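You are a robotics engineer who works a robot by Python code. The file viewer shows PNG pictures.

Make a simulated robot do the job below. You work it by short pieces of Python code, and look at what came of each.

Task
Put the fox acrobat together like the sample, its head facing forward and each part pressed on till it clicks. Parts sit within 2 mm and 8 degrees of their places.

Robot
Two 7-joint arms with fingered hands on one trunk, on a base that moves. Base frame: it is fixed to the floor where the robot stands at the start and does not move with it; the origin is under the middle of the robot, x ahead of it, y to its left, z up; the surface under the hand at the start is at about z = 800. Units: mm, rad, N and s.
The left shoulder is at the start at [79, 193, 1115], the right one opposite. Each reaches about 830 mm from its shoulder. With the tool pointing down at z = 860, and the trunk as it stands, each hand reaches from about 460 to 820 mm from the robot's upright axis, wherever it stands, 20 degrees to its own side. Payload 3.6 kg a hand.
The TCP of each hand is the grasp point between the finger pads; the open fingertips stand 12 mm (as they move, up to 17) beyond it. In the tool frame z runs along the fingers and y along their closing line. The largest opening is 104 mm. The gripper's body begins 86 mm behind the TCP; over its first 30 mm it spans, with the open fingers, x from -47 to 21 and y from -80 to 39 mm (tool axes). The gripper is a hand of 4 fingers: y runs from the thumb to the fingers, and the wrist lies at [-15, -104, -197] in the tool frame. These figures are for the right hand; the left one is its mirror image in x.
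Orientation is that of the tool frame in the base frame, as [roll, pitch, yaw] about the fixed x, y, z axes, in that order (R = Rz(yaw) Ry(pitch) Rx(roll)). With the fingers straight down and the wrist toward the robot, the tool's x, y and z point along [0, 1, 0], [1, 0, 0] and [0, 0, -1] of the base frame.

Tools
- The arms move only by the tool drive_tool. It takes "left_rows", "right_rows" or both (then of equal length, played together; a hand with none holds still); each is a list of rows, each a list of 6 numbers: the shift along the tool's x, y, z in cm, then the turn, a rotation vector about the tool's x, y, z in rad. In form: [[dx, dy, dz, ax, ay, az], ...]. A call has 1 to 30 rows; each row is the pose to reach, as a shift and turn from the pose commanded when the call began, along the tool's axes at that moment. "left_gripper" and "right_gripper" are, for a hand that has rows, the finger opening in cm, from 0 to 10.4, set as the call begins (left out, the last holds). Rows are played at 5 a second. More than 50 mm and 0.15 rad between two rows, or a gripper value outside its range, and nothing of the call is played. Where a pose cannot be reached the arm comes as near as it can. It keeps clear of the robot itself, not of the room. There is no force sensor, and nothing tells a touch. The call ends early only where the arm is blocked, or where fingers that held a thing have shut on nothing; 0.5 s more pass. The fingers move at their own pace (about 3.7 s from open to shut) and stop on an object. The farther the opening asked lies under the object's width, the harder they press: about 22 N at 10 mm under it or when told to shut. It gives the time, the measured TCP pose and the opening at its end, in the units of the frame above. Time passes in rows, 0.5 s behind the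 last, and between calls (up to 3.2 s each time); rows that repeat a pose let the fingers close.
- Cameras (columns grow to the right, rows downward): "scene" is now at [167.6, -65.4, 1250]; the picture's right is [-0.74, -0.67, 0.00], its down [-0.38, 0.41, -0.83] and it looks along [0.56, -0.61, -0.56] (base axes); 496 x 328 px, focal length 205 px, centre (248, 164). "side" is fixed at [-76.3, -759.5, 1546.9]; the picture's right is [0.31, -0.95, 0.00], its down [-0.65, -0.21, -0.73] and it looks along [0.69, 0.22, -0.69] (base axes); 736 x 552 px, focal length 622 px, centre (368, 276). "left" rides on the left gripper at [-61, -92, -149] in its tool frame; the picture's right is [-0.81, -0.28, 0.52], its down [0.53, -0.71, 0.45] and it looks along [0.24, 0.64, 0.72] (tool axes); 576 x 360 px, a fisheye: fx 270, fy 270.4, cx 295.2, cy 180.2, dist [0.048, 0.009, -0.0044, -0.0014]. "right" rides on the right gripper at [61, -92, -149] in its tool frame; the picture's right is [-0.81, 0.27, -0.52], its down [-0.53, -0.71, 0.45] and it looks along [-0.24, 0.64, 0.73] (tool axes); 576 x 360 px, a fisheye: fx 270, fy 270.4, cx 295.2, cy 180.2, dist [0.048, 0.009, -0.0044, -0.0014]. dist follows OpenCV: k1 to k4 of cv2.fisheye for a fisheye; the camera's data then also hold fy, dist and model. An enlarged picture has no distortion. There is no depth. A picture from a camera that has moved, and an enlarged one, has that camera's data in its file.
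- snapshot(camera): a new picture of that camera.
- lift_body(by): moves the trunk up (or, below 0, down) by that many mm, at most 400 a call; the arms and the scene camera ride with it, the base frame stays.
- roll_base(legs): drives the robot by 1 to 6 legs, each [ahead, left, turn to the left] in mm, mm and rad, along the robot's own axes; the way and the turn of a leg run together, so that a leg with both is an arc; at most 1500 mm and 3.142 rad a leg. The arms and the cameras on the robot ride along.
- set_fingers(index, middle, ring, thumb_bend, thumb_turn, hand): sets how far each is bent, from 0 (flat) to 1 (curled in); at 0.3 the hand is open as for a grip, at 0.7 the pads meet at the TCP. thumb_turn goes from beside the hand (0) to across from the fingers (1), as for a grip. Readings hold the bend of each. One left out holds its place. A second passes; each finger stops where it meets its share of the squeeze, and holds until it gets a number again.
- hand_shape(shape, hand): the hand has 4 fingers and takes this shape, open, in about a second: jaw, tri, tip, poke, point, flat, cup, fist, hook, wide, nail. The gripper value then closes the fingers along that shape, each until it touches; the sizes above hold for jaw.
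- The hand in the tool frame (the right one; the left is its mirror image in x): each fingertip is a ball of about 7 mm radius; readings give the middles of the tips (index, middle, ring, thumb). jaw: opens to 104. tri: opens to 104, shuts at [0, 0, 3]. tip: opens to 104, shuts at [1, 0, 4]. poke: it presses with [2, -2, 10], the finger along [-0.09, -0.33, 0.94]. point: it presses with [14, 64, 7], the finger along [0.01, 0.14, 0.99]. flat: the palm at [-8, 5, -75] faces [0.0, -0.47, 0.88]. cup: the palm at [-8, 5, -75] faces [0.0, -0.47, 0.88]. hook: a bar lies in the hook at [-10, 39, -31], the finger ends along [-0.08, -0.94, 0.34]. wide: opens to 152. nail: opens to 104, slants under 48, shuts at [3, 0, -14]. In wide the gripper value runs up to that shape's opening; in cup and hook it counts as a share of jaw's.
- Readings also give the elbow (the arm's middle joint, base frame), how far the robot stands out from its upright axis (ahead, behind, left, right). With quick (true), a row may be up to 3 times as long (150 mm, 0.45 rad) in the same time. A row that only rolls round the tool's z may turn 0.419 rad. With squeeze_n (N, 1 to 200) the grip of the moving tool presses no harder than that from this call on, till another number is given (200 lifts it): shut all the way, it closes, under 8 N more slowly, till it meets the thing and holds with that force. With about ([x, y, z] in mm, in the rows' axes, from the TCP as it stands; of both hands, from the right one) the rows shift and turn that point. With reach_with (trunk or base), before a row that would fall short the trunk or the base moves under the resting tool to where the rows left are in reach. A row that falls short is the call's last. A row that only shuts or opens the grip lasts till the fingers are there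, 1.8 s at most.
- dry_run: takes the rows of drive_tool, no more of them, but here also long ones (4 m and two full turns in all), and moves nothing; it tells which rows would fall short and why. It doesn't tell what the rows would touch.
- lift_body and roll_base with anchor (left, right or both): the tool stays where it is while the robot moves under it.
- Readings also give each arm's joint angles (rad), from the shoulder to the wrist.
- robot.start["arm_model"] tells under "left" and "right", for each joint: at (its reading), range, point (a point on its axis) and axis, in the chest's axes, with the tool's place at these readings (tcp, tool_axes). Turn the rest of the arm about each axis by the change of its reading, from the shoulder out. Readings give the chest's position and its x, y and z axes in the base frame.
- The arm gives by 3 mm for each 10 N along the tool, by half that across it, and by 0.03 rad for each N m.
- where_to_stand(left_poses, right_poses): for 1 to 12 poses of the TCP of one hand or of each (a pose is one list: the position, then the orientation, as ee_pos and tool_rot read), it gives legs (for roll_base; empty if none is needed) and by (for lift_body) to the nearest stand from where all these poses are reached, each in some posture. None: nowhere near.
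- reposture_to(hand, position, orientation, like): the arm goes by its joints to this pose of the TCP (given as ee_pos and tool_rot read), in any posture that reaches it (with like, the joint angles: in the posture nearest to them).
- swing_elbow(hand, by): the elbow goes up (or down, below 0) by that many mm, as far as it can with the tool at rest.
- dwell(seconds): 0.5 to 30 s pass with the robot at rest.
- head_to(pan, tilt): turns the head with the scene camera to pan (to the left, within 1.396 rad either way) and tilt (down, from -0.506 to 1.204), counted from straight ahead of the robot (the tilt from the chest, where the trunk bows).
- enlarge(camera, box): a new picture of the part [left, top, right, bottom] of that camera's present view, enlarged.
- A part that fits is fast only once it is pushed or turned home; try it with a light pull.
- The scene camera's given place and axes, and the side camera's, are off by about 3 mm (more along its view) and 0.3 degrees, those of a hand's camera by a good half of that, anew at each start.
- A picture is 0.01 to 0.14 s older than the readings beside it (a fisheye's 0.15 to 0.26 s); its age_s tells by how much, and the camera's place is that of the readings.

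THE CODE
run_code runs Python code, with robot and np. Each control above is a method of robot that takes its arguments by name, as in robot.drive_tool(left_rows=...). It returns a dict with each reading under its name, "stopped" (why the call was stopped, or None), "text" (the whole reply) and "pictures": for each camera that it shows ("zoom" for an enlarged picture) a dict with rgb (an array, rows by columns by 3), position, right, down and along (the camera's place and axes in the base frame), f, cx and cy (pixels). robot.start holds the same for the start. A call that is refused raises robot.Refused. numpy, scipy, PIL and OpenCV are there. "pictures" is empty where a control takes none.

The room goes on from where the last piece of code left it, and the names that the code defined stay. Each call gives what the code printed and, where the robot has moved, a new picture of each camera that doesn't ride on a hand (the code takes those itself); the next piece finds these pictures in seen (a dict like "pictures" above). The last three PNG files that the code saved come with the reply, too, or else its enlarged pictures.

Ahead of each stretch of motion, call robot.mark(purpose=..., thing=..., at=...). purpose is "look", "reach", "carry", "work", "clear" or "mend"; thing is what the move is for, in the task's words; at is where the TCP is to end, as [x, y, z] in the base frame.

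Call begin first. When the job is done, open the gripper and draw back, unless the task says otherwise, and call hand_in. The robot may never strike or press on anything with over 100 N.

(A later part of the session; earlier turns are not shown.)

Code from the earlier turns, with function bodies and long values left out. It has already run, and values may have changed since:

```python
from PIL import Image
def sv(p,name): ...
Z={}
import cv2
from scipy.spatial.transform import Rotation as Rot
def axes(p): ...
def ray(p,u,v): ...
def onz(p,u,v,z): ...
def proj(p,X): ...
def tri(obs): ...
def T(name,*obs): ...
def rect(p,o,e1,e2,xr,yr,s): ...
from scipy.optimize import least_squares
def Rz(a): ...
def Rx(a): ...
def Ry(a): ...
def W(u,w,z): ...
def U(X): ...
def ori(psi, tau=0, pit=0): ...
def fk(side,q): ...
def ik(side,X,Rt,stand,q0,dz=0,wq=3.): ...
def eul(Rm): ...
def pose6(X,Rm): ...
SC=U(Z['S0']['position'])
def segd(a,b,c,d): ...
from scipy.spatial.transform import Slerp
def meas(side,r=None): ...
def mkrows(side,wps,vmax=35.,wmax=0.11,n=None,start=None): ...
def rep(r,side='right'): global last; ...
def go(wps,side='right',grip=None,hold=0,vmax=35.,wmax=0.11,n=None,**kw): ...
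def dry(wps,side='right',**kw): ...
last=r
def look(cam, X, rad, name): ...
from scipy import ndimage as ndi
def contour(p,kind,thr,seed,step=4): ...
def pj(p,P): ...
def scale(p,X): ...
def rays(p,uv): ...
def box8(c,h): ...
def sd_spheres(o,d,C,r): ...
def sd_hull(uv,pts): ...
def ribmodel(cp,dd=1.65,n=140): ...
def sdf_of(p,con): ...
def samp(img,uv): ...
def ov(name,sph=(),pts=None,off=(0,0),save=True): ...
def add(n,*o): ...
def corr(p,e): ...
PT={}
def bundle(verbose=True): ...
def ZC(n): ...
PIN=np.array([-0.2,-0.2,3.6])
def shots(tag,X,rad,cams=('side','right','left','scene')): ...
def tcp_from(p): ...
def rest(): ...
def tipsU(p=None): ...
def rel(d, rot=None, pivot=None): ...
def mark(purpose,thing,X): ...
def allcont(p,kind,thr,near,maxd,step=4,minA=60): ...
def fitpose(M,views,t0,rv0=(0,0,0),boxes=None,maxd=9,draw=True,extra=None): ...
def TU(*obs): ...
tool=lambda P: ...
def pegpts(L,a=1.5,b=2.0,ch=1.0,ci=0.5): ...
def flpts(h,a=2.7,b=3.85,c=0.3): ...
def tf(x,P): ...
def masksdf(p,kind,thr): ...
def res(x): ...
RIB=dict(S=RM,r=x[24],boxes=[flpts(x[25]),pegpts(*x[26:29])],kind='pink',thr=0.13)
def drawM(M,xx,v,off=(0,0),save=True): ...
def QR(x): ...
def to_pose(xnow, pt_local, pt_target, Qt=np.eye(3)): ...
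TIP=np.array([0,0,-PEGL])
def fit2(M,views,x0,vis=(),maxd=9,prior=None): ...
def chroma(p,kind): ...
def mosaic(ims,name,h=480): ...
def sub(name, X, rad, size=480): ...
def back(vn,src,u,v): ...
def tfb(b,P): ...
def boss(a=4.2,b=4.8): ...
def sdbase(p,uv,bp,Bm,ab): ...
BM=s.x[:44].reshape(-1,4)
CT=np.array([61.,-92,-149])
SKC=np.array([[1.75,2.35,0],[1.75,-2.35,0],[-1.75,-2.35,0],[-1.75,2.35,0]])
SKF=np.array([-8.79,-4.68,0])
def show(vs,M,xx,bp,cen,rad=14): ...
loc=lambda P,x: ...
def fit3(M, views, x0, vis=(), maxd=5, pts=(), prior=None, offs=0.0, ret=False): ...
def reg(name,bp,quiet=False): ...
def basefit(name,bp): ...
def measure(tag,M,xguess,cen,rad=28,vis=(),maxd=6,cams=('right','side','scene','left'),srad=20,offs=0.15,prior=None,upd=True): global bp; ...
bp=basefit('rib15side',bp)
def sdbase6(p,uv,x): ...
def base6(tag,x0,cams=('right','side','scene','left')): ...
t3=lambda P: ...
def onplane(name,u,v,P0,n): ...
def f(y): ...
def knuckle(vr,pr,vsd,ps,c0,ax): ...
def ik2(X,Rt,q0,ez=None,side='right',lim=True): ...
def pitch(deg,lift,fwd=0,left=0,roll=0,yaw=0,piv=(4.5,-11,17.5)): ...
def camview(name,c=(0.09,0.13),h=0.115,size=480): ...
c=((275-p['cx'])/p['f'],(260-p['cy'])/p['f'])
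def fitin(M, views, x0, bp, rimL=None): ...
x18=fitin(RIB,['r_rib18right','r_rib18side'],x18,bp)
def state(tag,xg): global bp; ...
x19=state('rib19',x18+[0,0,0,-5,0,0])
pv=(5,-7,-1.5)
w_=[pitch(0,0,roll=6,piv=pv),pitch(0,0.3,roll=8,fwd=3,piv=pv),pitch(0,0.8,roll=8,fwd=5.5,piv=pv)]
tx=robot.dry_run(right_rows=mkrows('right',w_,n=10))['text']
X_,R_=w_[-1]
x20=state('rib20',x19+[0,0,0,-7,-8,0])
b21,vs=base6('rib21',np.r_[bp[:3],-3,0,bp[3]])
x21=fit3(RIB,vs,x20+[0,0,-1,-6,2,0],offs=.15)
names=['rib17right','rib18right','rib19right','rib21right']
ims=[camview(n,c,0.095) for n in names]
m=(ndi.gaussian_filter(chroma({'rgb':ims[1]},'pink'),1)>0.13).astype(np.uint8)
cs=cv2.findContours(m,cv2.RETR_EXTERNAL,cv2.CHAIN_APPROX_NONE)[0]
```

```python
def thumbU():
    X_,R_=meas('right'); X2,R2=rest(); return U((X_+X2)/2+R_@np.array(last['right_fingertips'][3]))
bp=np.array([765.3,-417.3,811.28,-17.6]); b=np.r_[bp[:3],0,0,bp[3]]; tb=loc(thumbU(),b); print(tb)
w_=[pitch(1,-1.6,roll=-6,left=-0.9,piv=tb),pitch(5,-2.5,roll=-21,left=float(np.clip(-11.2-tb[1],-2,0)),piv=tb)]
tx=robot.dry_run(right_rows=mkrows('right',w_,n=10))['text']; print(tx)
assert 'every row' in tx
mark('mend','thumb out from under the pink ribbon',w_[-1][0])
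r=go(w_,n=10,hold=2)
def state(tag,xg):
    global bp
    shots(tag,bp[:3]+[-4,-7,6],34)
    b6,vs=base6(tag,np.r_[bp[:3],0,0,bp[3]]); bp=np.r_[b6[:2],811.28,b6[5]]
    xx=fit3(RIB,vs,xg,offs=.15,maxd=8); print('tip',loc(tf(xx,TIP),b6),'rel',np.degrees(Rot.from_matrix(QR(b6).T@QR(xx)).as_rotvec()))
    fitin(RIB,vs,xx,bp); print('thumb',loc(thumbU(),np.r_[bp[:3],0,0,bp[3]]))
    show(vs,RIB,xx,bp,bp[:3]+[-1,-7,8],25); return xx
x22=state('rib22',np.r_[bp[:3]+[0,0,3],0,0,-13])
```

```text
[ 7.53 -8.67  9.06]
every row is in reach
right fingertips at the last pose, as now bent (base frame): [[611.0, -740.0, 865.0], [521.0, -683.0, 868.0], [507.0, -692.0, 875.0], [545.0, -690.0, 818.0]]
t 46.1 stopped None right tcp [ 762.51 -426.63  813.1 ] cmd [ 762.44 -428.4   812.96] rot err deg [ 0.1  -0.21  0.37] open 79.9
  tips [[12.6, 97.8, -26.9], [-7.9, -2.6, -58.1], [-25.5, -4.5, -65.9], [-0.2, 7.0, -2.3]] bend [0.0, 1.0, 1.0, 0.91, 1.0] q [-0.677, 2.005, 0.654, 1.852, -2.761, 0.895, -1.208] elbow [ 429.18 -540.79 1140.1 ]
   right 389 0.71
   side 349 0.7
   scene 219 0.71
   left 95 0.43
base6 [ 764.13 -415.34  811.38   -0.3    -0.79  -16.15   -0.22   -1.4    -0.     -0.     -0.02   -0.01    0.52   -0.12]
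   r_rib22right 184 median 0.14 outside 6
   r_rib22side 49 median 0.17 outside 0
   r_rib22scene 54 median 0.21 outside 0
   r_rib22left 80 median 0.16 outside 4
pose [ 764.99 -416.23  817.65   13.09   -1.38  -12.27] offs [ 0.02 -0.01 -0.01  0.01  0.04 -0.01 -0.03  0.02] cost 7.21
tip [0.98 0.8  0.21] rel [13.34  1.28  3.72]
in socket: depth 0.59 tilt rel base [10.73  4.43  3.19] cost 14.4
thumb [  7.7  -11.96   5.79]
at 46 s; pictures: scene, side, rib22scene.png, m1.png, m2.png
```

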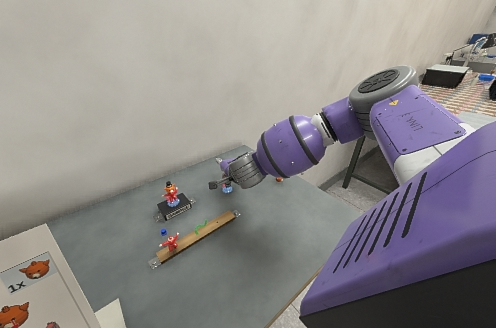

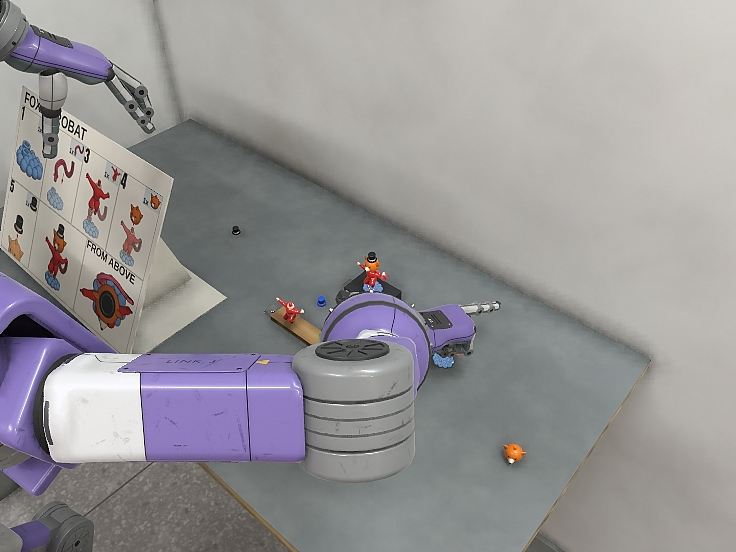

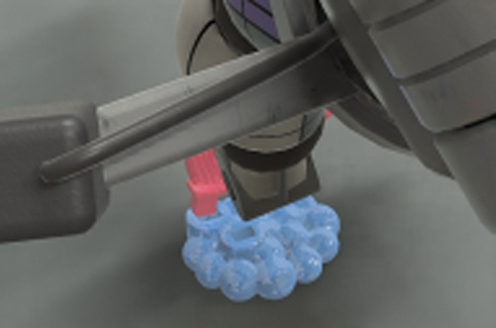

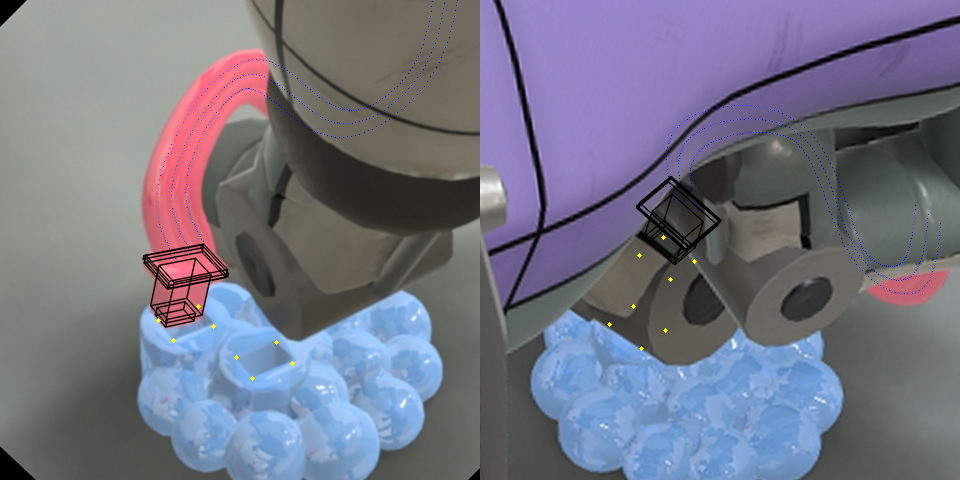

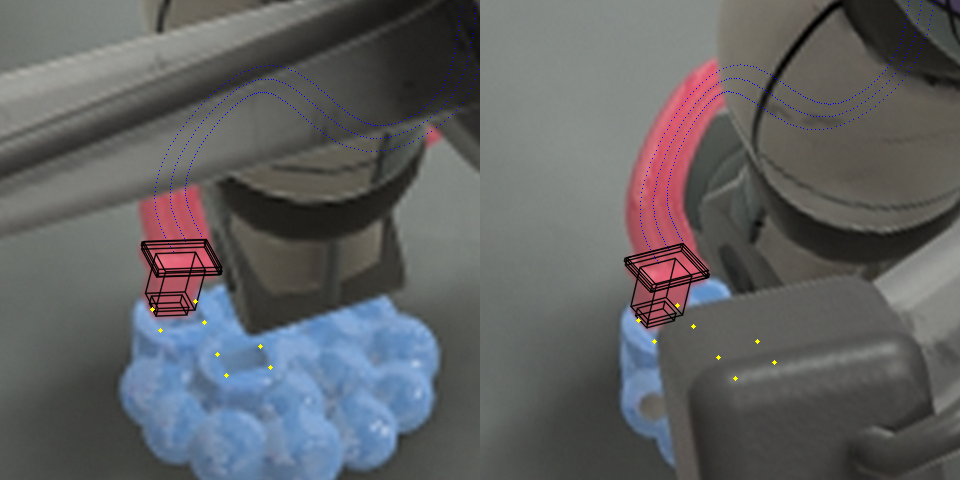

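```python
q0=np.array(last['right_joint angles'])
x22m=x22.copy()
for yw in (-13,-25,-35,-45):
    for pt in (0,4):
        Qt=Rz(np.radians(yw))@Rot.from_rotvec(np.radians([-3,pt,0])).as_matrix()
        X_,R_=to_pose(x22,TIP,[695,-360,808],Qt); q,e,pts=ik2(X_,R_,q0,lim=False)
        print(yw,pt,q,pts[3].round(),'los',round(segd(pts[3],pts[5],SC,np.array([695,-360,811.]))),'cam',U(X_+R_@CT).round(),robot.dry_run(right_rows=mkrows('right',[(X_,R_)],vmax=15))['text'][:60])
for v,q_ in [('c_rib',(668,453)),('c_body',(288,234))]: print(U(onz(Z[v],*q_,811.5)))
print(PT['c3'],PT['c2'],PT['bolt2'],PT['pl1'])
```

```text
-13 0 [-0.71  2.2   0.63  2.13 -2.72  1.42 -1.15] [ 473. -497. 1153.] los 33 cam [ 603. -241.  908.] every row is in reach
right fingertips at the last pose, as 
-13 4 [-0.67  2.21  0.63  2.11 -2.63  1.36 -1.21] [ 472. -496. 1161.] los 36 cam [ 610. -243.  916.] every row is in reach
right fingertips at the last pose, as 
-25 0 [-0.75  2.31  0.69  2.06 -2.53  1.55 -1.03] [ 495. -470. 1154.] los 56 cam [ 630. -225.  908.] every row is in reach
right fingertips at the last pose, as 
-25 4 [-0.71  2.3   0.69  2.04 -2.45  1.49 -1.09] [ 492. -472. 1160.] los 57 cam [ 637. -228.  916.] every row is in reach
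right fingertips at the last pose, as 
-35 0 [-0.78  2.38  0.73  1.98 -2.37  1.63 -0.94] [ 509. -450. 1152.] los 74 cam [ 655. -216.  908.] every row is in reach
right fingertips at the last pose, as 
-35 4 [-0.75  2.37  0.73  1.96 -2.3   1.57 -1.  ] [ 506. -454. 1158.] los 73 cam [ 661. -220.  916.] every row is in reach
right fingertips at the last pose, as 
-45 0 [-0.8   2.45  0.77  1.88 -2.21  1.69 -0.87] [ 520. -432. 1149.] los 89 cam [ 681. -211.  908.] every row is in reach
right fingertips at the last pose, as 
-45 4 [-0.78  2.43  0.77  1.87 -2.16  1.64 -0.93] [ 516. -438. 1155.] los 87 cam [ 686. -216.  916.] every row is in reach
right fingertips at the last pose, as 
[ 671.1  -369.89  811.5 ]
[ 670.79 -161.03  811.5 ]
[ 670.75 -370.12  812.01] [ 670.85 -161.15  811.87] [ 655.65 -382.09  806.85] [ 667.32 -391.76  803.51]
at 46 s; pictures: scene, side
```

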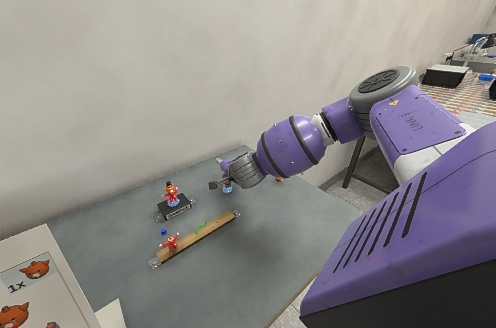

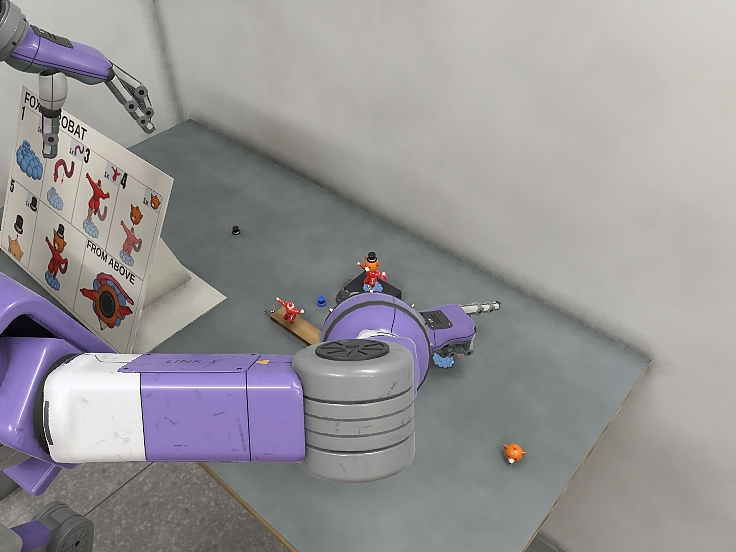

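```python
Qt=Rz(np.radians(-13.0))@Rot.from_rotvec(np.radians([-2.5,0,0])).as_matrix()
t_=to_pose(x22,TIP,bp[:3]+[0.3,-0.55,0.7],Qt); mark('mend','pink ribbon back over its socket',t_[0])
m_=to_pose(x22,TIP,tf(x22,TIP)+[0,0,0.8],Slerp([0,1],Rot.from_matrix([QR(x22),Qt]))(0.25).as_matrix())
r=go([m_,t_],n=7,hold=2)
x23,vs=measure('rib23',RIB,np.r_[bp[:3]+[.3,-.3,6.9],-2.5,0,-13],bp[:3]+[-3,-6,7],vis=['right'],rad=33,cams=('right','side'))
print('tip-socket',tf(x23,TIP)-bp[:3],'thumb',loc(thumbU(),np.r_[bp[:3],0,0,bp[3]]))
```

```text
t 48.0 stopped None right tcp [ 764.11 -428.13  818.  ] cmd [ 761.62 -428.63  816.46] rot err deg [-0.09 -0.42  0.35] open 79.9
  tips [[12.6, 97.8, -26.9], [-7.9, -2.6, -58.1], [-25.5, -4.5, -65.9], [-0.2, 7.0, -2.3]] bend [0.0, 1.0, 1.0, 0.91, 1.0] q [-0.691, 2.164, 0.634, 1.85, -2.7, 1.143, -1.306] elbow [ 465.36 -510.35 1152.9 ]
base moved [-0.07 -0.05  0.3 ] score 254 372
rib23right shift [1.72 1.4 ] 353 inliers 0.85
rib23side shift [-0.03  0.09] 372 inliers 0.79
   r_rib23right 189 median 0.15 outside 5
   r_rib23side 108 median 0.09 outside 0
pose [ 764.18 -416.9   818.22   -2.29    0.63  -13.01] offs [-0. -0.  0.  0.] cost 5.69
base [ 764.06 -415.4   811.28  -15.85]
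tip-socket [ 0.02 -1.74  0.73] thumb [  8.96 -11.39  10.59]
at 48 s; pictures: scene, side, rib23right.png, rib23side.png, m1.png
```

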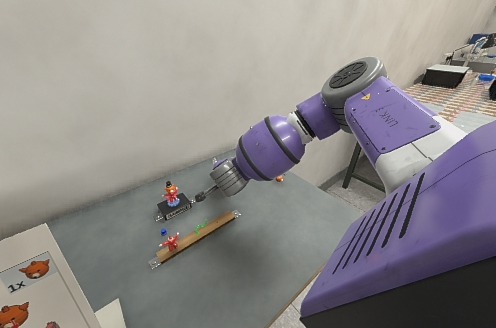

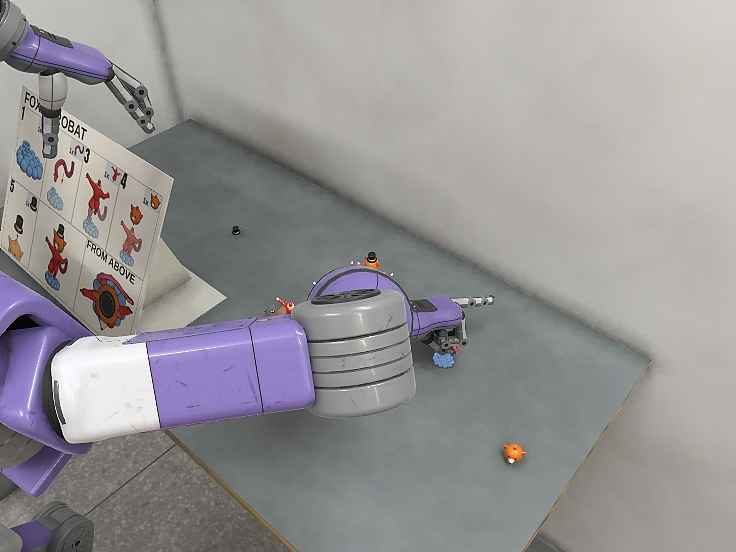

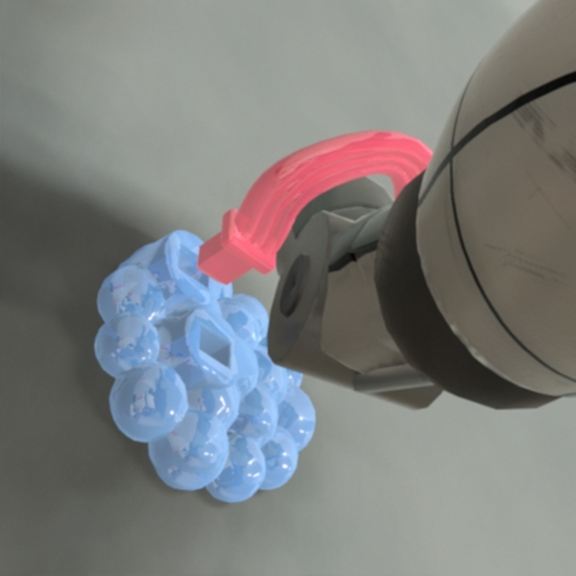

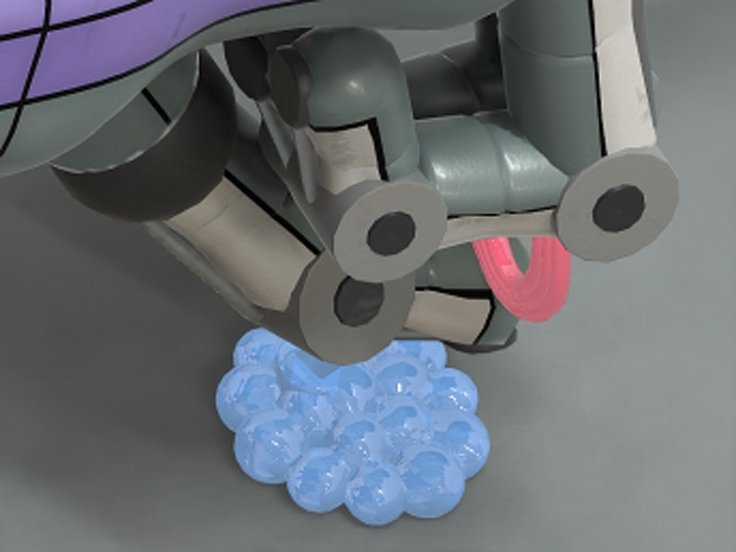

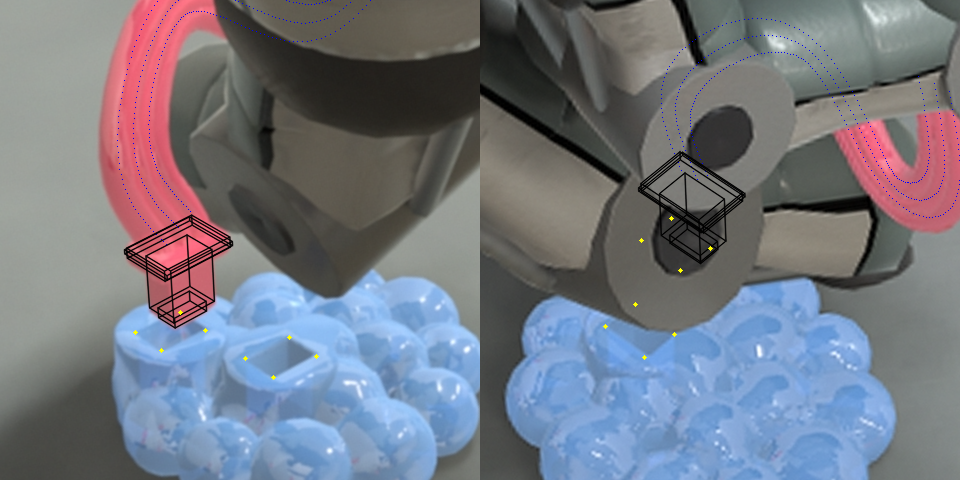

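```python
w_=[rel([0.33,1.05,-0.3]),rel([0.35,0.95,-4.5])]; mark('work','pink ribbon into the cloud base',w_[-1][0])
r=go(w_,n=6,hold=2)
x24=state('rib24',x23+[.35,.95,-4.5,0,0,0])
```

```text
t 49.7 stopped None right tcp [ 761.84 -425.83  812.7 ] cmd [ 761.97 -427.68  811.96] rot err deg [ 0.01 -0.46  0.35] open 79.1
  tips [[12.6, 97.8, -26.9], [-7.9, -2.6, -58.1], [-25.5, -4.5, -65.9], [0.5, 7.5, -3.2]] bend [0.0, 1.0, 1.0, 0.91, 1.0] q [-0.703, 2.173, 0.634, 1.845, -2.707, 1.143, -1.29] elbow [ 466.81 -502.38 1152.6 ]
   right 364 0.72
   side 354 0.75
   left 113 0.38
base6 [ 763.98 -414.91  810.99    0.12   -0.53  -15.24   -0.64    0.99    0.     -0.      0.     -0.      0.16    0.03]
   r_rib24right 171 median 0.17 outside 7
   r_rib24side 98 median 0.08 outside 0
   r_rib24left 20 median 1.21 outside 0
pose [ 764.24 -415.4   813.79   -2.34   -0.01  -11.56] offs [ 0.01 -0.   -0.    0.01  0.   -0.   -0.01  0.01] cost 6.1
tip [ 0.4  -0.66 -3.4 ] rel [-2.48  0.2   3.69]
in socket: depth 3.35 tilt rel base [-1.12 -0.16  4.74] cost 6.4
thumb [ 7.83 -9.75  6.71]
at 50 s; pictures: scene, side, rib24scene.png, m1.png, m2.png
```

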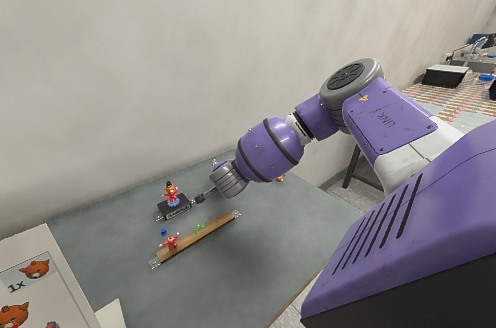

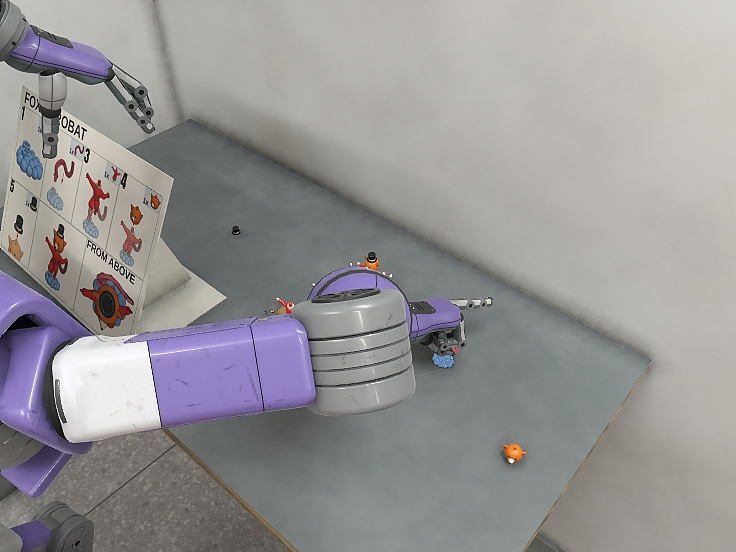

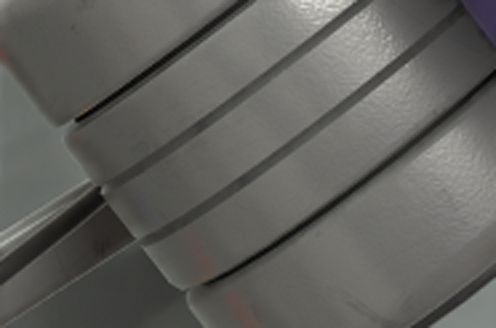

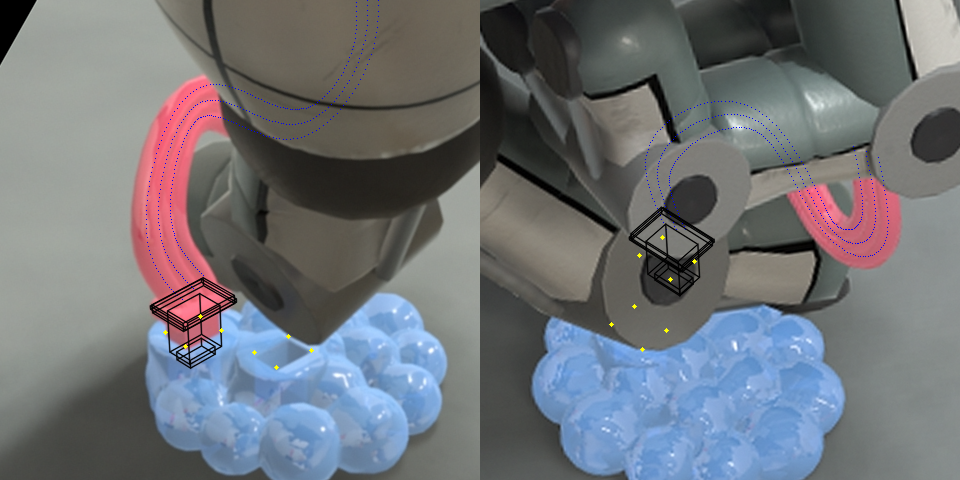

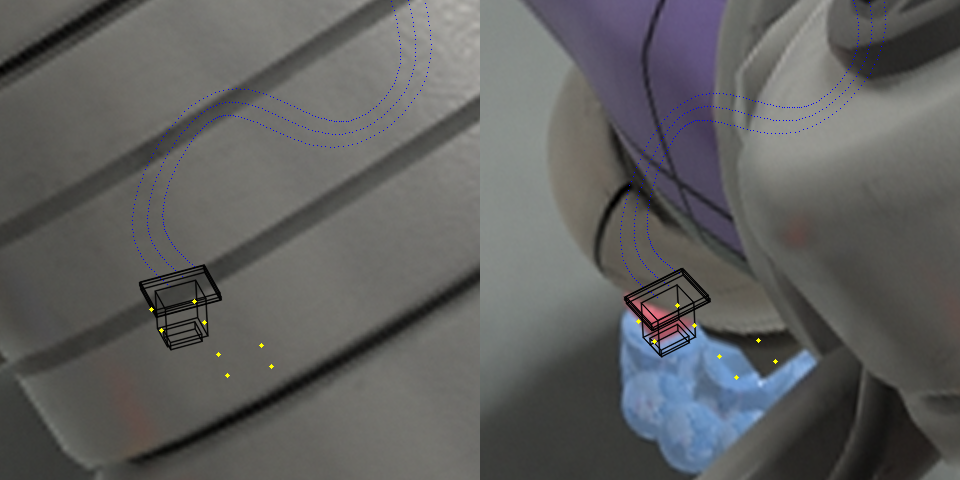

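```python
d=np.array([696.0,-348,0])-[bp[0],bp[1],-0.3]
t_=rel(d); mark('mend','cloud base against the rack, to strip the ribbon off the thumb',t_[0])
r=go([t_],vmax=9,hold=2)
bp=bp+[d[0],d[1],0,0]
shots('rib25',bp[:3]+[-10,-7,6],40)
show(['c_rib25'+c for c in ['right','side','scene','left']],RIB,x24+np.r_[d,0,0,0],bp,bp[:3]+[-10,-7,6],36)
```

```text
t 53.5 stopped None right tcp [ 694.02 -359.17  811.8 ] cmd [ 693.99 -360.76  812.26] rot err deg [ 0.   -0.34  0.27] open 78.8
  tips [[12.6, 97.8, -26.9], [-7.9, -2.6, -58.1], [-25.5, -4.5, -65.9], [0.5, 7.5, -3.2]] bend [0.0, 1.0, 1.0, 0.91, 1.0] q [-0.719, 2.236, 0.654, 2.135, -2.707, 1.443, -1.133] elbow [ 482.69 -491.88 1146.7 ]
at 54 s; pictures: scene, side, rib25scene.png, m1.png, m2.png
```

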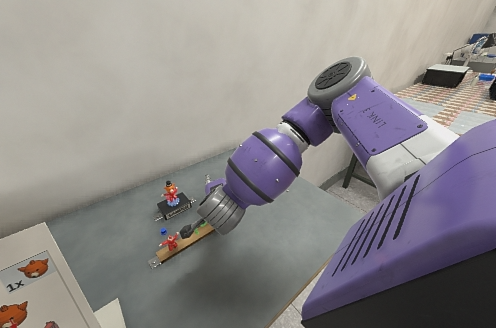

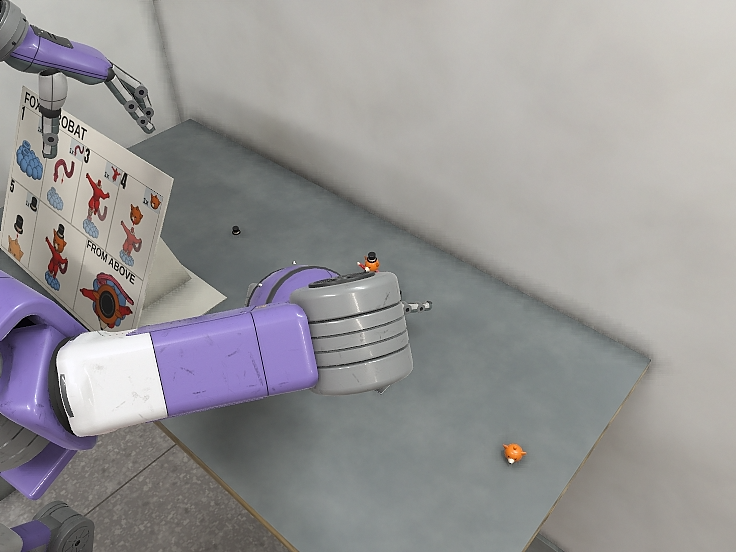

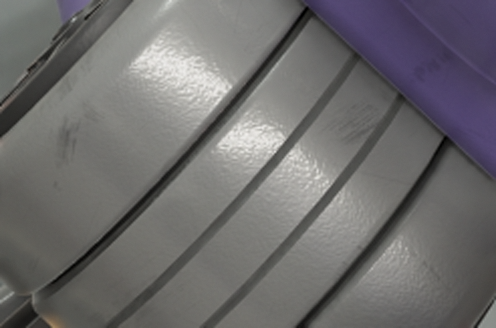

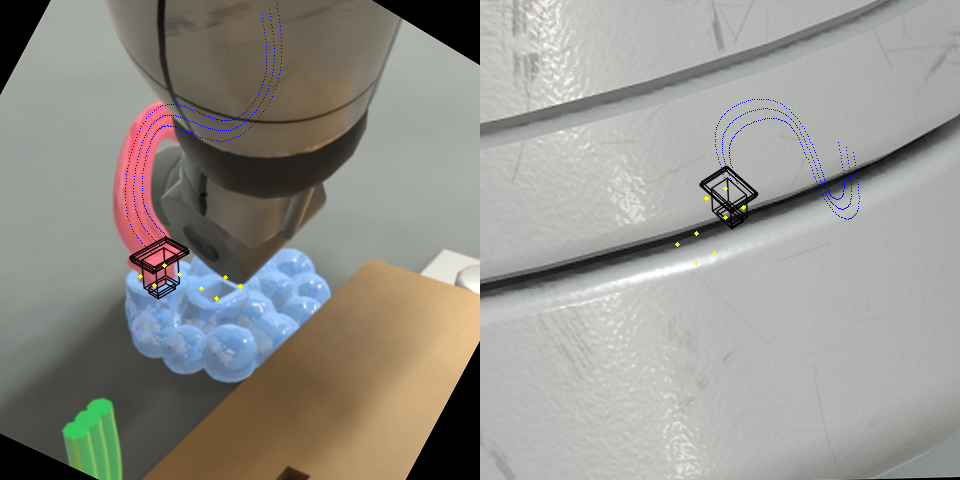

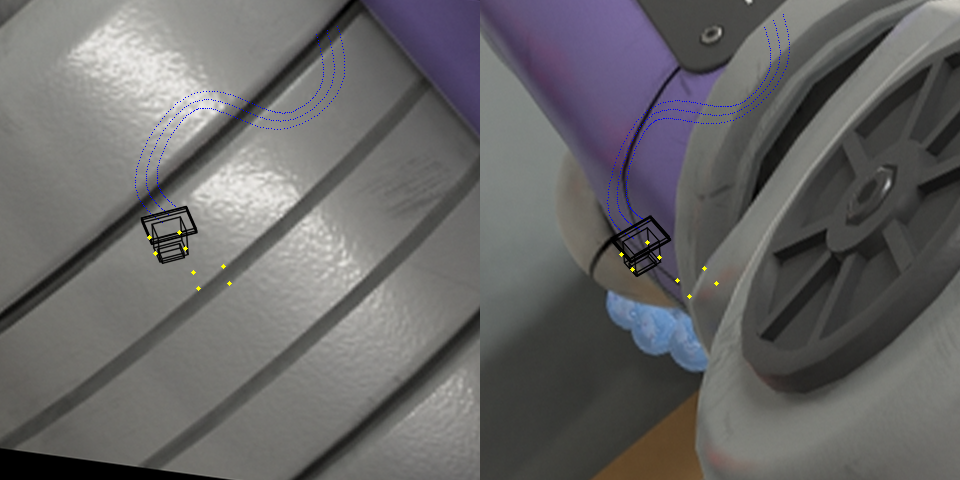

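```python
w_=[pitch(0,0.7,fwd=1.5),pitch(0,1.1,fwd=6.5)]; mark('mend','thumb out from under the pink ribbon',w_[-1][0])
r=go(w_,n=7,hold=2)
def rview(tag,rad=24,cen=(-3,-5,7)):
    shots(tag,bp[:3]+cen,rad*1.35,('right',)); n=sub('c_'+tag+'right',bp[:3]+cen,rad,640); sv(Z[n],'v.png')
rview('rib26')
```

```text
t 55.4 stopped None right tcp [ 688.64 -358.48  813.7 ] cmd [ 687.72 -359.05  813.36] rot err deg [ 0.   -0.34  0.32] open 79.7
  tips [[12.6, 97.8, -26.9], [-7.9, -2.6, -58.1], [-25.5, -4.5, -65.9], [1.3, 7.0, -3.3]] bend [0.0, 1.0, 1.0, 0.91, 1.0] q [-0.716, 2.232, 0.651, 2.157, -2.709, 1.461, -1.126] elbow [ 481.5  -489.01 1152.1 ]
at 55 s; pictures: scene, side, rib26right.png, v.png
```

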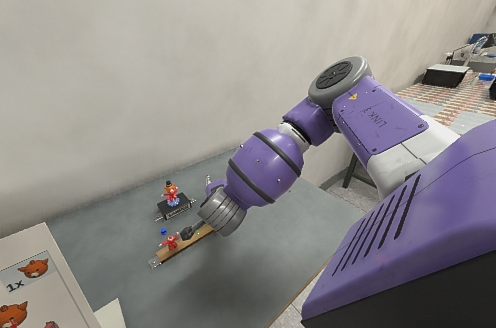

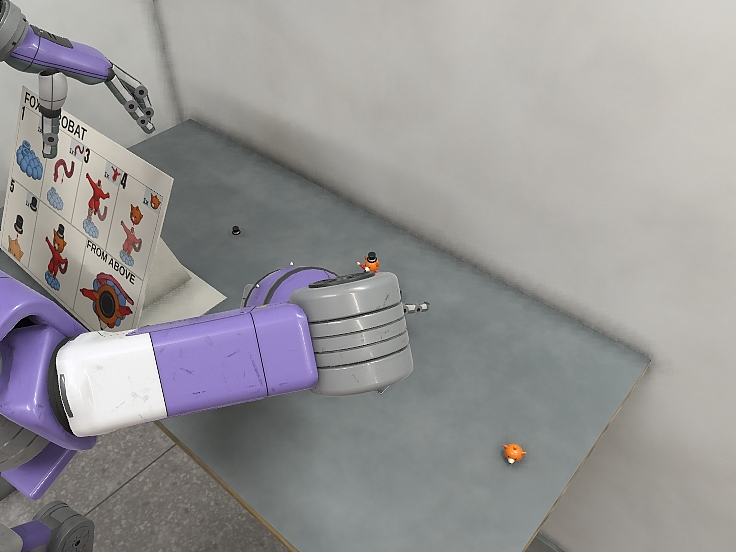

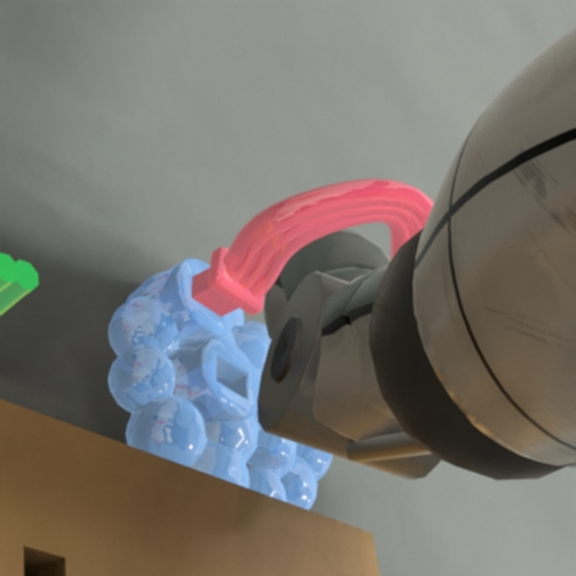

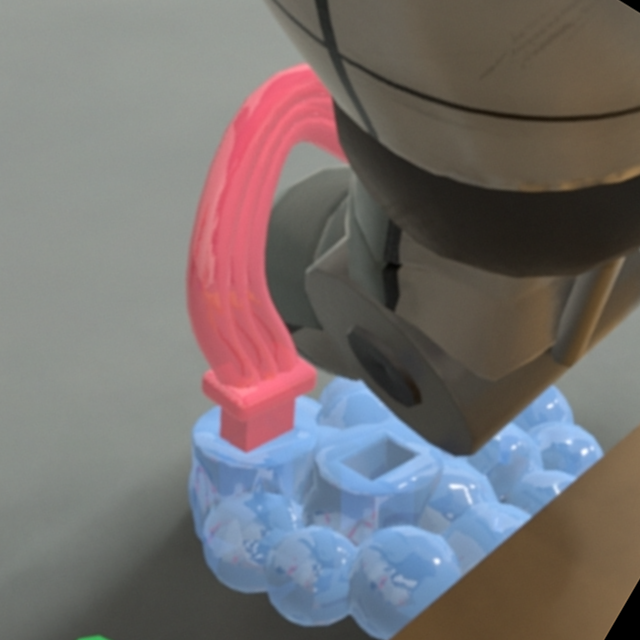

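```python
def single(tag,b0,xg):
    p=Z['c_'+tag+'right']; sc=scale(p,b0[:3]); cb=allcont(p,'blue',0.06,pj(p,tf(b0,BM[:,:3])),12*sc,step=2)
    def f(x,cs):
        e=sdbase6(p,cb+np.array([1.2,.8])*sc,x); low=(tf(x,BM[:10,:3]*[1,1,0]+[0,0,-10])[:,2]).min()
        return np.r_[np.sign(e)*cs*np.sqrt(1-np.exp(-(e/cs)**2)),3*(low-801.28),0.03*x[3:5]]
    x=np.array(b0,float)
    for cs in (2,1,.5,.25): x=least_squares(f,x,args=(cs,)).x
    e=sdbase6(p,cb+np.array([1.2,.8])*sc,x); print('base',x,'inl',(np.abs(e)<.3).mean().round(2))
    q=dict(p); q['cx']-=1.2*sc; q['cy']-=.8*sc; Z['r_'+tag+'right']=q
    xx=fitin(RIB,['r_'+tag+'right'],np.r_[x[:3]+[0,0,3],xg[3:]],np.r_[x[:3],x[5]])
    print('rel',np.degrees(Rot.from_matrix(QR(x).T@QR(xx)).as_rotvec()),'thumb in base',loc(thumbU(),x),'in ribbon',loc(thumbU(),xx))
    n=sub('r_'+tag+'right',x[:3]+[-3,-5,7],24,640); im=drawM(RIB,xx,n,save=False)
    for k in pj(Z[n],tf(x,np.vstack([SKC,SKC+SKF]))): cv2.circle(im,tuple(k.astype(int)),2,(255,255,0),-1)
    Image.fromarray(im).save('v.png'); return x,xx
b25,x25=single('rib25',np.r_[bp[:3],0,0,bp[3]],x24)
b26,x26=single('rib26',b25+[-1.5,0,0,0,0,0],x24)
```

```text
base [ 695.64 -348.71  811.28   -0.29    0.15  -16.91] inl 0.54
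in socket: depth 2.75 tilt rel base [-1.81 -1.95  3.07] cost 3.1
rel [-1.5  -2.06  3.07] thumb in base [ 2.08 -9.25  7.49] in ribbon [ 1.88 -9.57  3.72]
base [ 694.   -344.85  810.25  -11.97   20.8   -12.53] inl 0.3
in socket: depth -0.83 tilt rel base [11.94 -1.41 -0.5 ] cost 9.9
rel [ 26.07 -20.67   1.54] thumb in base [  1.37 -14.58   6.04] in ribbon [  4.24 -10.43   3.81]
at 55 s; pictures: v.png
```

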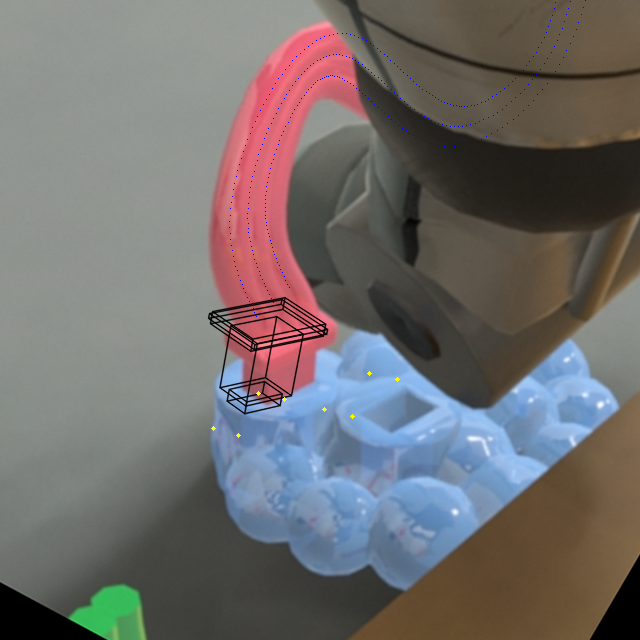

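```python
def single(tag,b0,xg,corners=None):
    n=sub('c_'+tag+'right',bp[:3]+[-3,-5,7],24,640); p=Z[n]; sc=scale(p,b0[:3]); p['cx']-=0.; cb=allcont(p,'blue',0.06,pj(p,tf(b0,BM[:,:3])),12*sc,step=3)
    def f(x,cs,ws):
        e=sdbase6(p,cb,x); low=(tf(x,BM[:10,:3]*[1,1,0]+[0,0,-10])[:,2]).min()
        o=np.r_[ws*np.sign(e)*cs*np.sqrt(1-np.exp(-(e/cs)**2)),3*(low-801.28),0.03*x[3:5]]
        return o if corners is None else np.r_[o,2*((pj(p,tf(x,np.vstack([SKC+SKF,[0,0,0]])))-corners)/sc).ravel()]
    x=np.array(b0,float)
    for cs,ws in ((1,0.0 if corners else 1),(.6,1),(.3,1)): x=least_squares(f,x,args=(cs,ws)).x
    e=sdbase6(p,cb,x); print('base',x,'inl',(np.abs(e)<.3).mean().round(2))
    xx=fitin(RIB,[n],np.r_[x[:3]+[0,0,3],xg[3:]],np.r_[x[:3],x[5]])
    print('rel',np.degrees(Rot.from_matrix(QR(x).T@QR(xx)).as_rotvec()),'thumb in base',loc(thumbU(),x),'in ribbon',loc(thumbU(),xx))
    im=drawM(RIB,xx,n,save=False)
    for k in pj(Z[n],tf(x,np.vstack([SKC,SKC+SKF]))): cv2.circle(im,tuple(k.astype(int)),2,(255,255,0),-1)
    Image.fromarray(im).save('v.png'); return x,xx
b26,x26=single('rib26',np.r_[694,-348,811.3,0,0,-15],x24,[(346,461),(387,436),(418,456),(372,482),(256,428)])
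```

```text
base [ 694.08 -346.37  811.44    0.19   -0.4   -13.3 ] inl 0.46
in socket: depth 2.38 tilt rel base [ 2.26 -3.39  0.64] cost 7.0
rel [ 2.03 -3.01  0.64] thumb in base [  3.61 -11.21   7.4 ] in ribbon [  3.96 -10.93   3.77]
at 55 s; pictures: v.png
```

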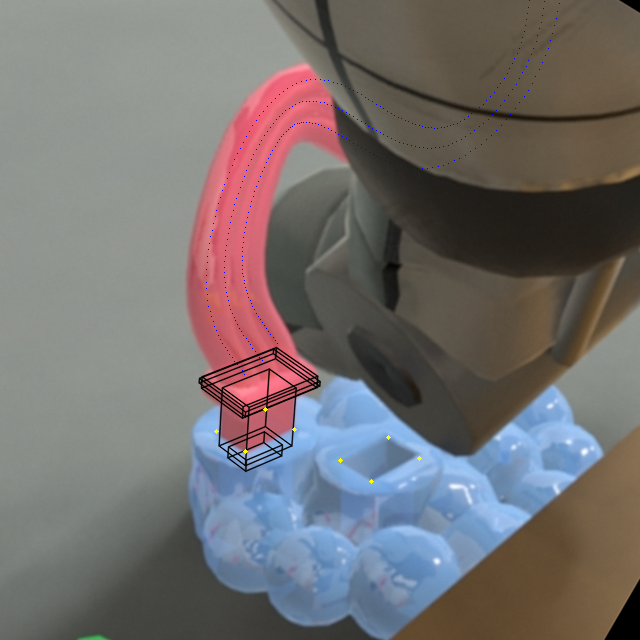

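```python
bp=np.r_[b26[:2],811.28,b26[5]]
w_=[pitch(0,0.1,fwd=5.0,left=0.3)]; mark('mend','thumb out from under the pink ribbon',w_[-1][0])
r=go(w_,n=6,hold=2); rview('rib27')
```

```text
t 57.1 stopped None right tcp [ 684.55 -357.48  814.4 ] cmd [ 682.93 -357.61  813.46] rot err deg [ 0.   -0.34  0.32] open 78.7
  tips [[12.6, 97.8, -26.9], [-7.9, -2.6, -58.1], [-25.5, -4.5, -65.9], [0.1, 8.5, -3.3]] bend [0.0, 1.0, 1.0, 0.91, 1.0] q [-0.716, 2.232, 0.648, 2.175, -2.712, 1.475, -1.115] elbow [ 481.5  -489.01 1152.1 ]
at 57 s; pictures: scene, side, rib27right.png, v.png
```

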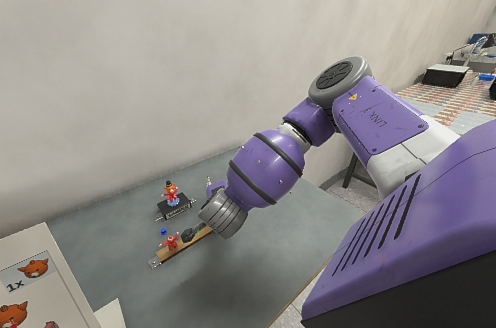

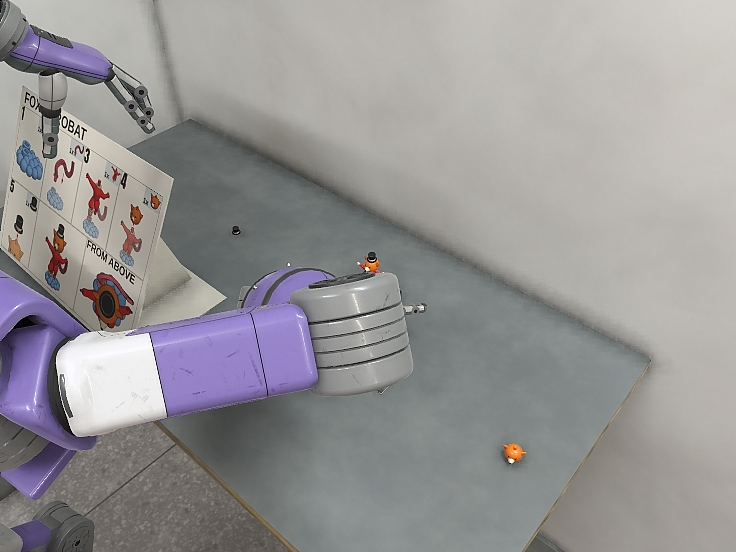

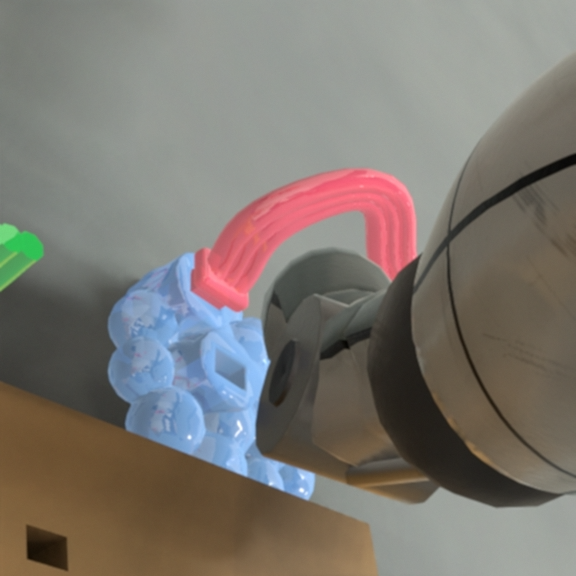

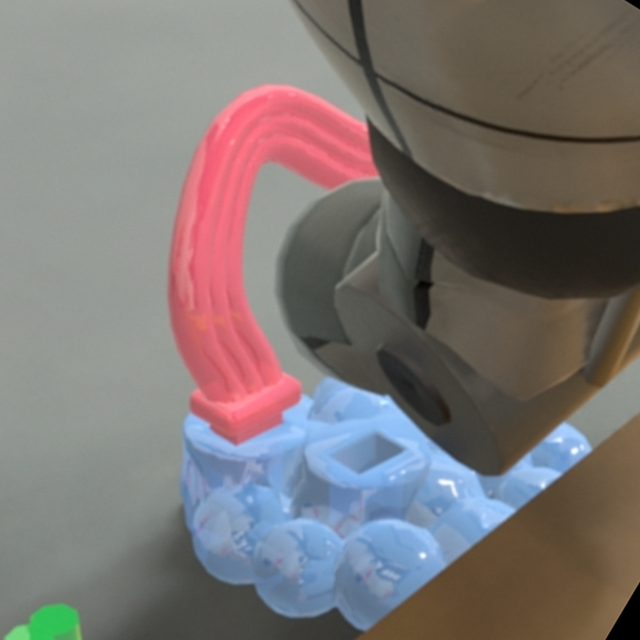

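```python
w_=[pitch(0,2.4,fwd=2.5),pitch(0,6.5,fwd=8),pitch(8,26,fwd=17),pitch(20,52,fwd=10,yaw=8)]
mark('clear','pink ribbon',w_[-1][0])
r=go(w_,vmax=10)
rview('rib28',30)
```

```text
t 59.9 stopped None right tcp [ 668.37 -354.79  870.3 ] cmd [ 668.73 -356.7   870.75] rot err deg [ 0.1  -0.17  0.12] open 79.7
  tips [[12.6, 97.8, -26.9], [-7.9, -2.6, -58.1], [-25.5, -4.5, -65.9], [2.0, 7.1, -3.1]] bend [0.0, 1.0, 1.0, 0.91, 1.0] q [-0.422, 2.11, 0.693, 2.145, -2.19, 1.26, -1.703] elbow [ 437.41 -519.71 1191.6 ]
at 60 s; pictures: scene, side, rib28right.png, v.png
```

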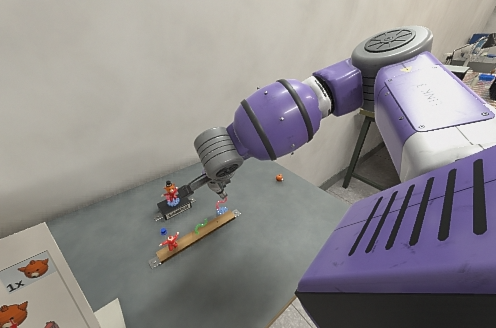

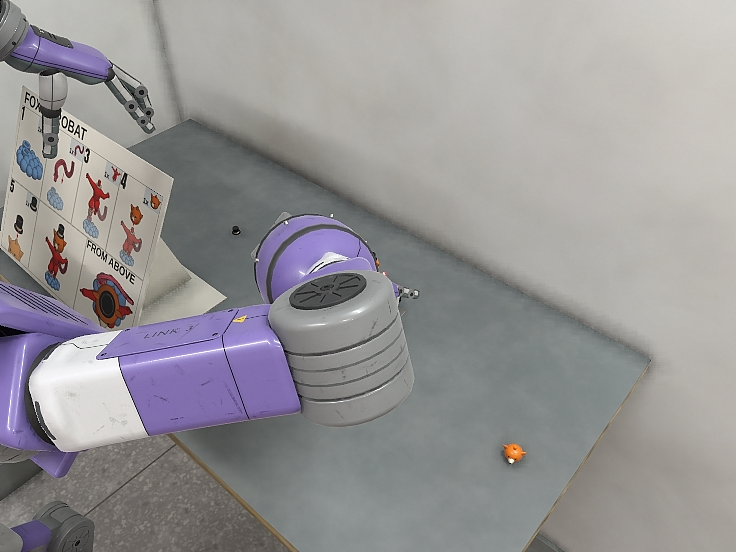

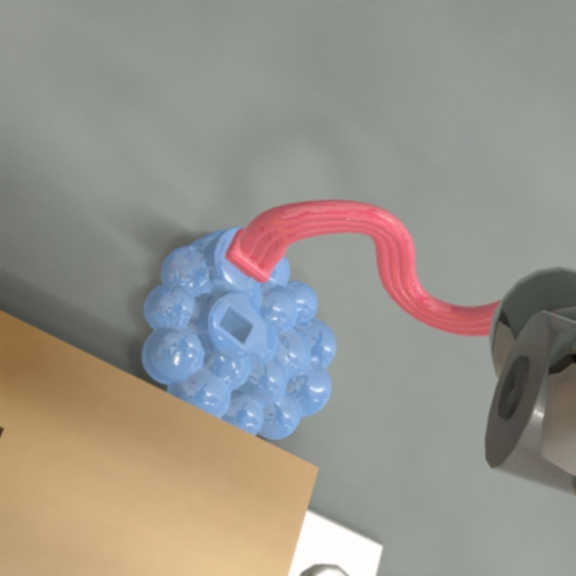

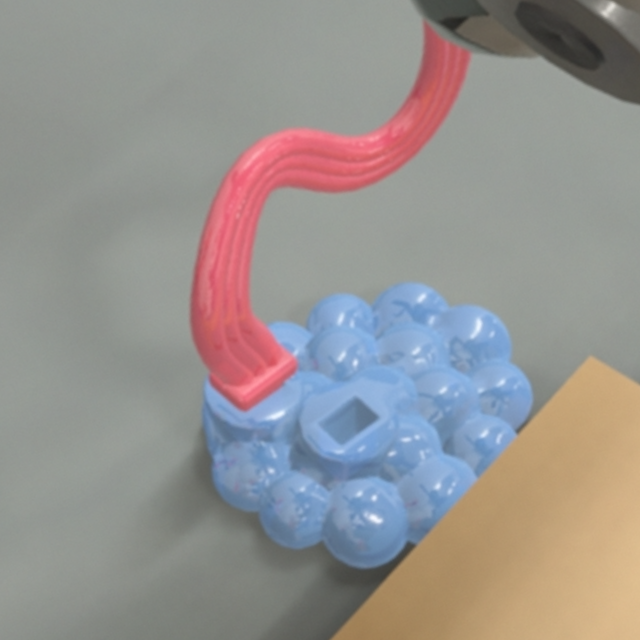

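```python
shots('rib29',bp[:3]+[-3,-9,12],36,('right','scene','left'))
b29,vs=base6('rib29',np.r_[bp[:3],0,0,bp[3]],('right','scene','left'))
x29=fitin(RIB,vs,np.r_[b29[:3]+[0,0,2],3,0,b29[5]+2],np.r_[b29[:3],b29[5]])
show(vs,RIB,x29,np.r_[b29[:3],b29[5]],bp[:3]+[-1,-9,12],28)
q0=np.array(last['right_joint angles'])
for ps in (-2,3):
    for ta in (10,15,20,25):
        R_=ori(ps,ta,12); X_=W(*(bp[:3]+[2.5,1,15]))-R_@PIN
        for ez in (None,1240):
            q,e,pts=ik2(X_,R_,q0,ez); print(ps,ta,q,round(e,1),pts[3].round(),'los',round(segd(pts[3],pts[5],SC,bp[:3]+[0,0,10])))
```

```text
right 368 0.7
   scene 202 0.59
   left 197 0.62
base6 [ 694.02 -347.73  811.42   -0.53   -0.16  -13.41    0.62    0.78   -0.06    0.02    0.65   -0.45]
in socket: depth 4.5 tilt rel base [2.18 1.19 7.99] cost 8.1
-2 10 [-0.55  2.16  0.73  1.89 -1.99  1.   -1.99] 0.0 [ 458. -507. 1178.] los 27
-2 10 [-0.34  2.4   0.35  1.89 -1.89  0.72 -1.85] 0.0 [ 474. -460. 1240.] los 97
-2 15 [-0.56  2.22  0.73  1.9  -2.02  1.06 -1.97] 0.0 [ 469. -495. 1183.] los 38
-2 15 [-0.36  2.44  0.38  1.9  -1.92  0.8  -1.83] 0.0 [ 482. -449. 1240.] los 108
-2 20 [-0.57  2.27  0.72  1.9  -2.04  1.12 -1.95] 0.0 [ 480. -481. 1186.] los 52
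-2 20 [-0.39  2.48  0.4   1.9  -1.94  0.87 -1.82] 0.0 [ 491. -436. 1240.] los 121
-2 25 [-0.58  2.33  0.71  1.89 -2.06  1.17 -1.94] 0.0 [ 491. -467. 1189.] los 67
-2 25 [-0.42  2.54  0.41  1.89 -1.95  0.94 -1.81] 0.0 [ 500. -420. 1240.] los 135
3 10 [-0.55  2.14  0.72  1.9  -1.99  0.95 -2.08] 0.0 [ 455. -511. 1178.] los 25
3 10 [-0.33  2.38  0.33  1.9  -1.9   0.68 -1.93] 0.0 [ 471. -464. 1240.] los 94
3 15 [-0.55  2.2   0.71  1.91 -2.03  1.01 -2.05] 0.0 [ 465. -499. 1183.] los 34
3 15 [-0.35  2.42  0.36  1.91 -1.95  0.76 -1.9 ] 0.0 [ 479. -454. 1240.] los 103
3 20 [-0.56  2.25  0.7   1.92 -2.07  1.07 -2.02] 0.0 [ 476. -486. 1187.] los 48
3 20 [-0.38  2.46  0.39  1.92 -1.98  0.84 -1.88] 0.0 [ 487. -442. 1240.] los 115
3 25 [-0.57  2.31  0.69  1.92 -2.1   1.13 -1.99] 0.0 [ 486. -473. 1190.] los 62
3 25 [-0.4   2.51  0.4   1.92 -2.01  0.91 -1.86] 0.0 [ 496. -428. 1240.] los 128
at 60 s; pictures: rib29left.png, m1.png, m2.png
```

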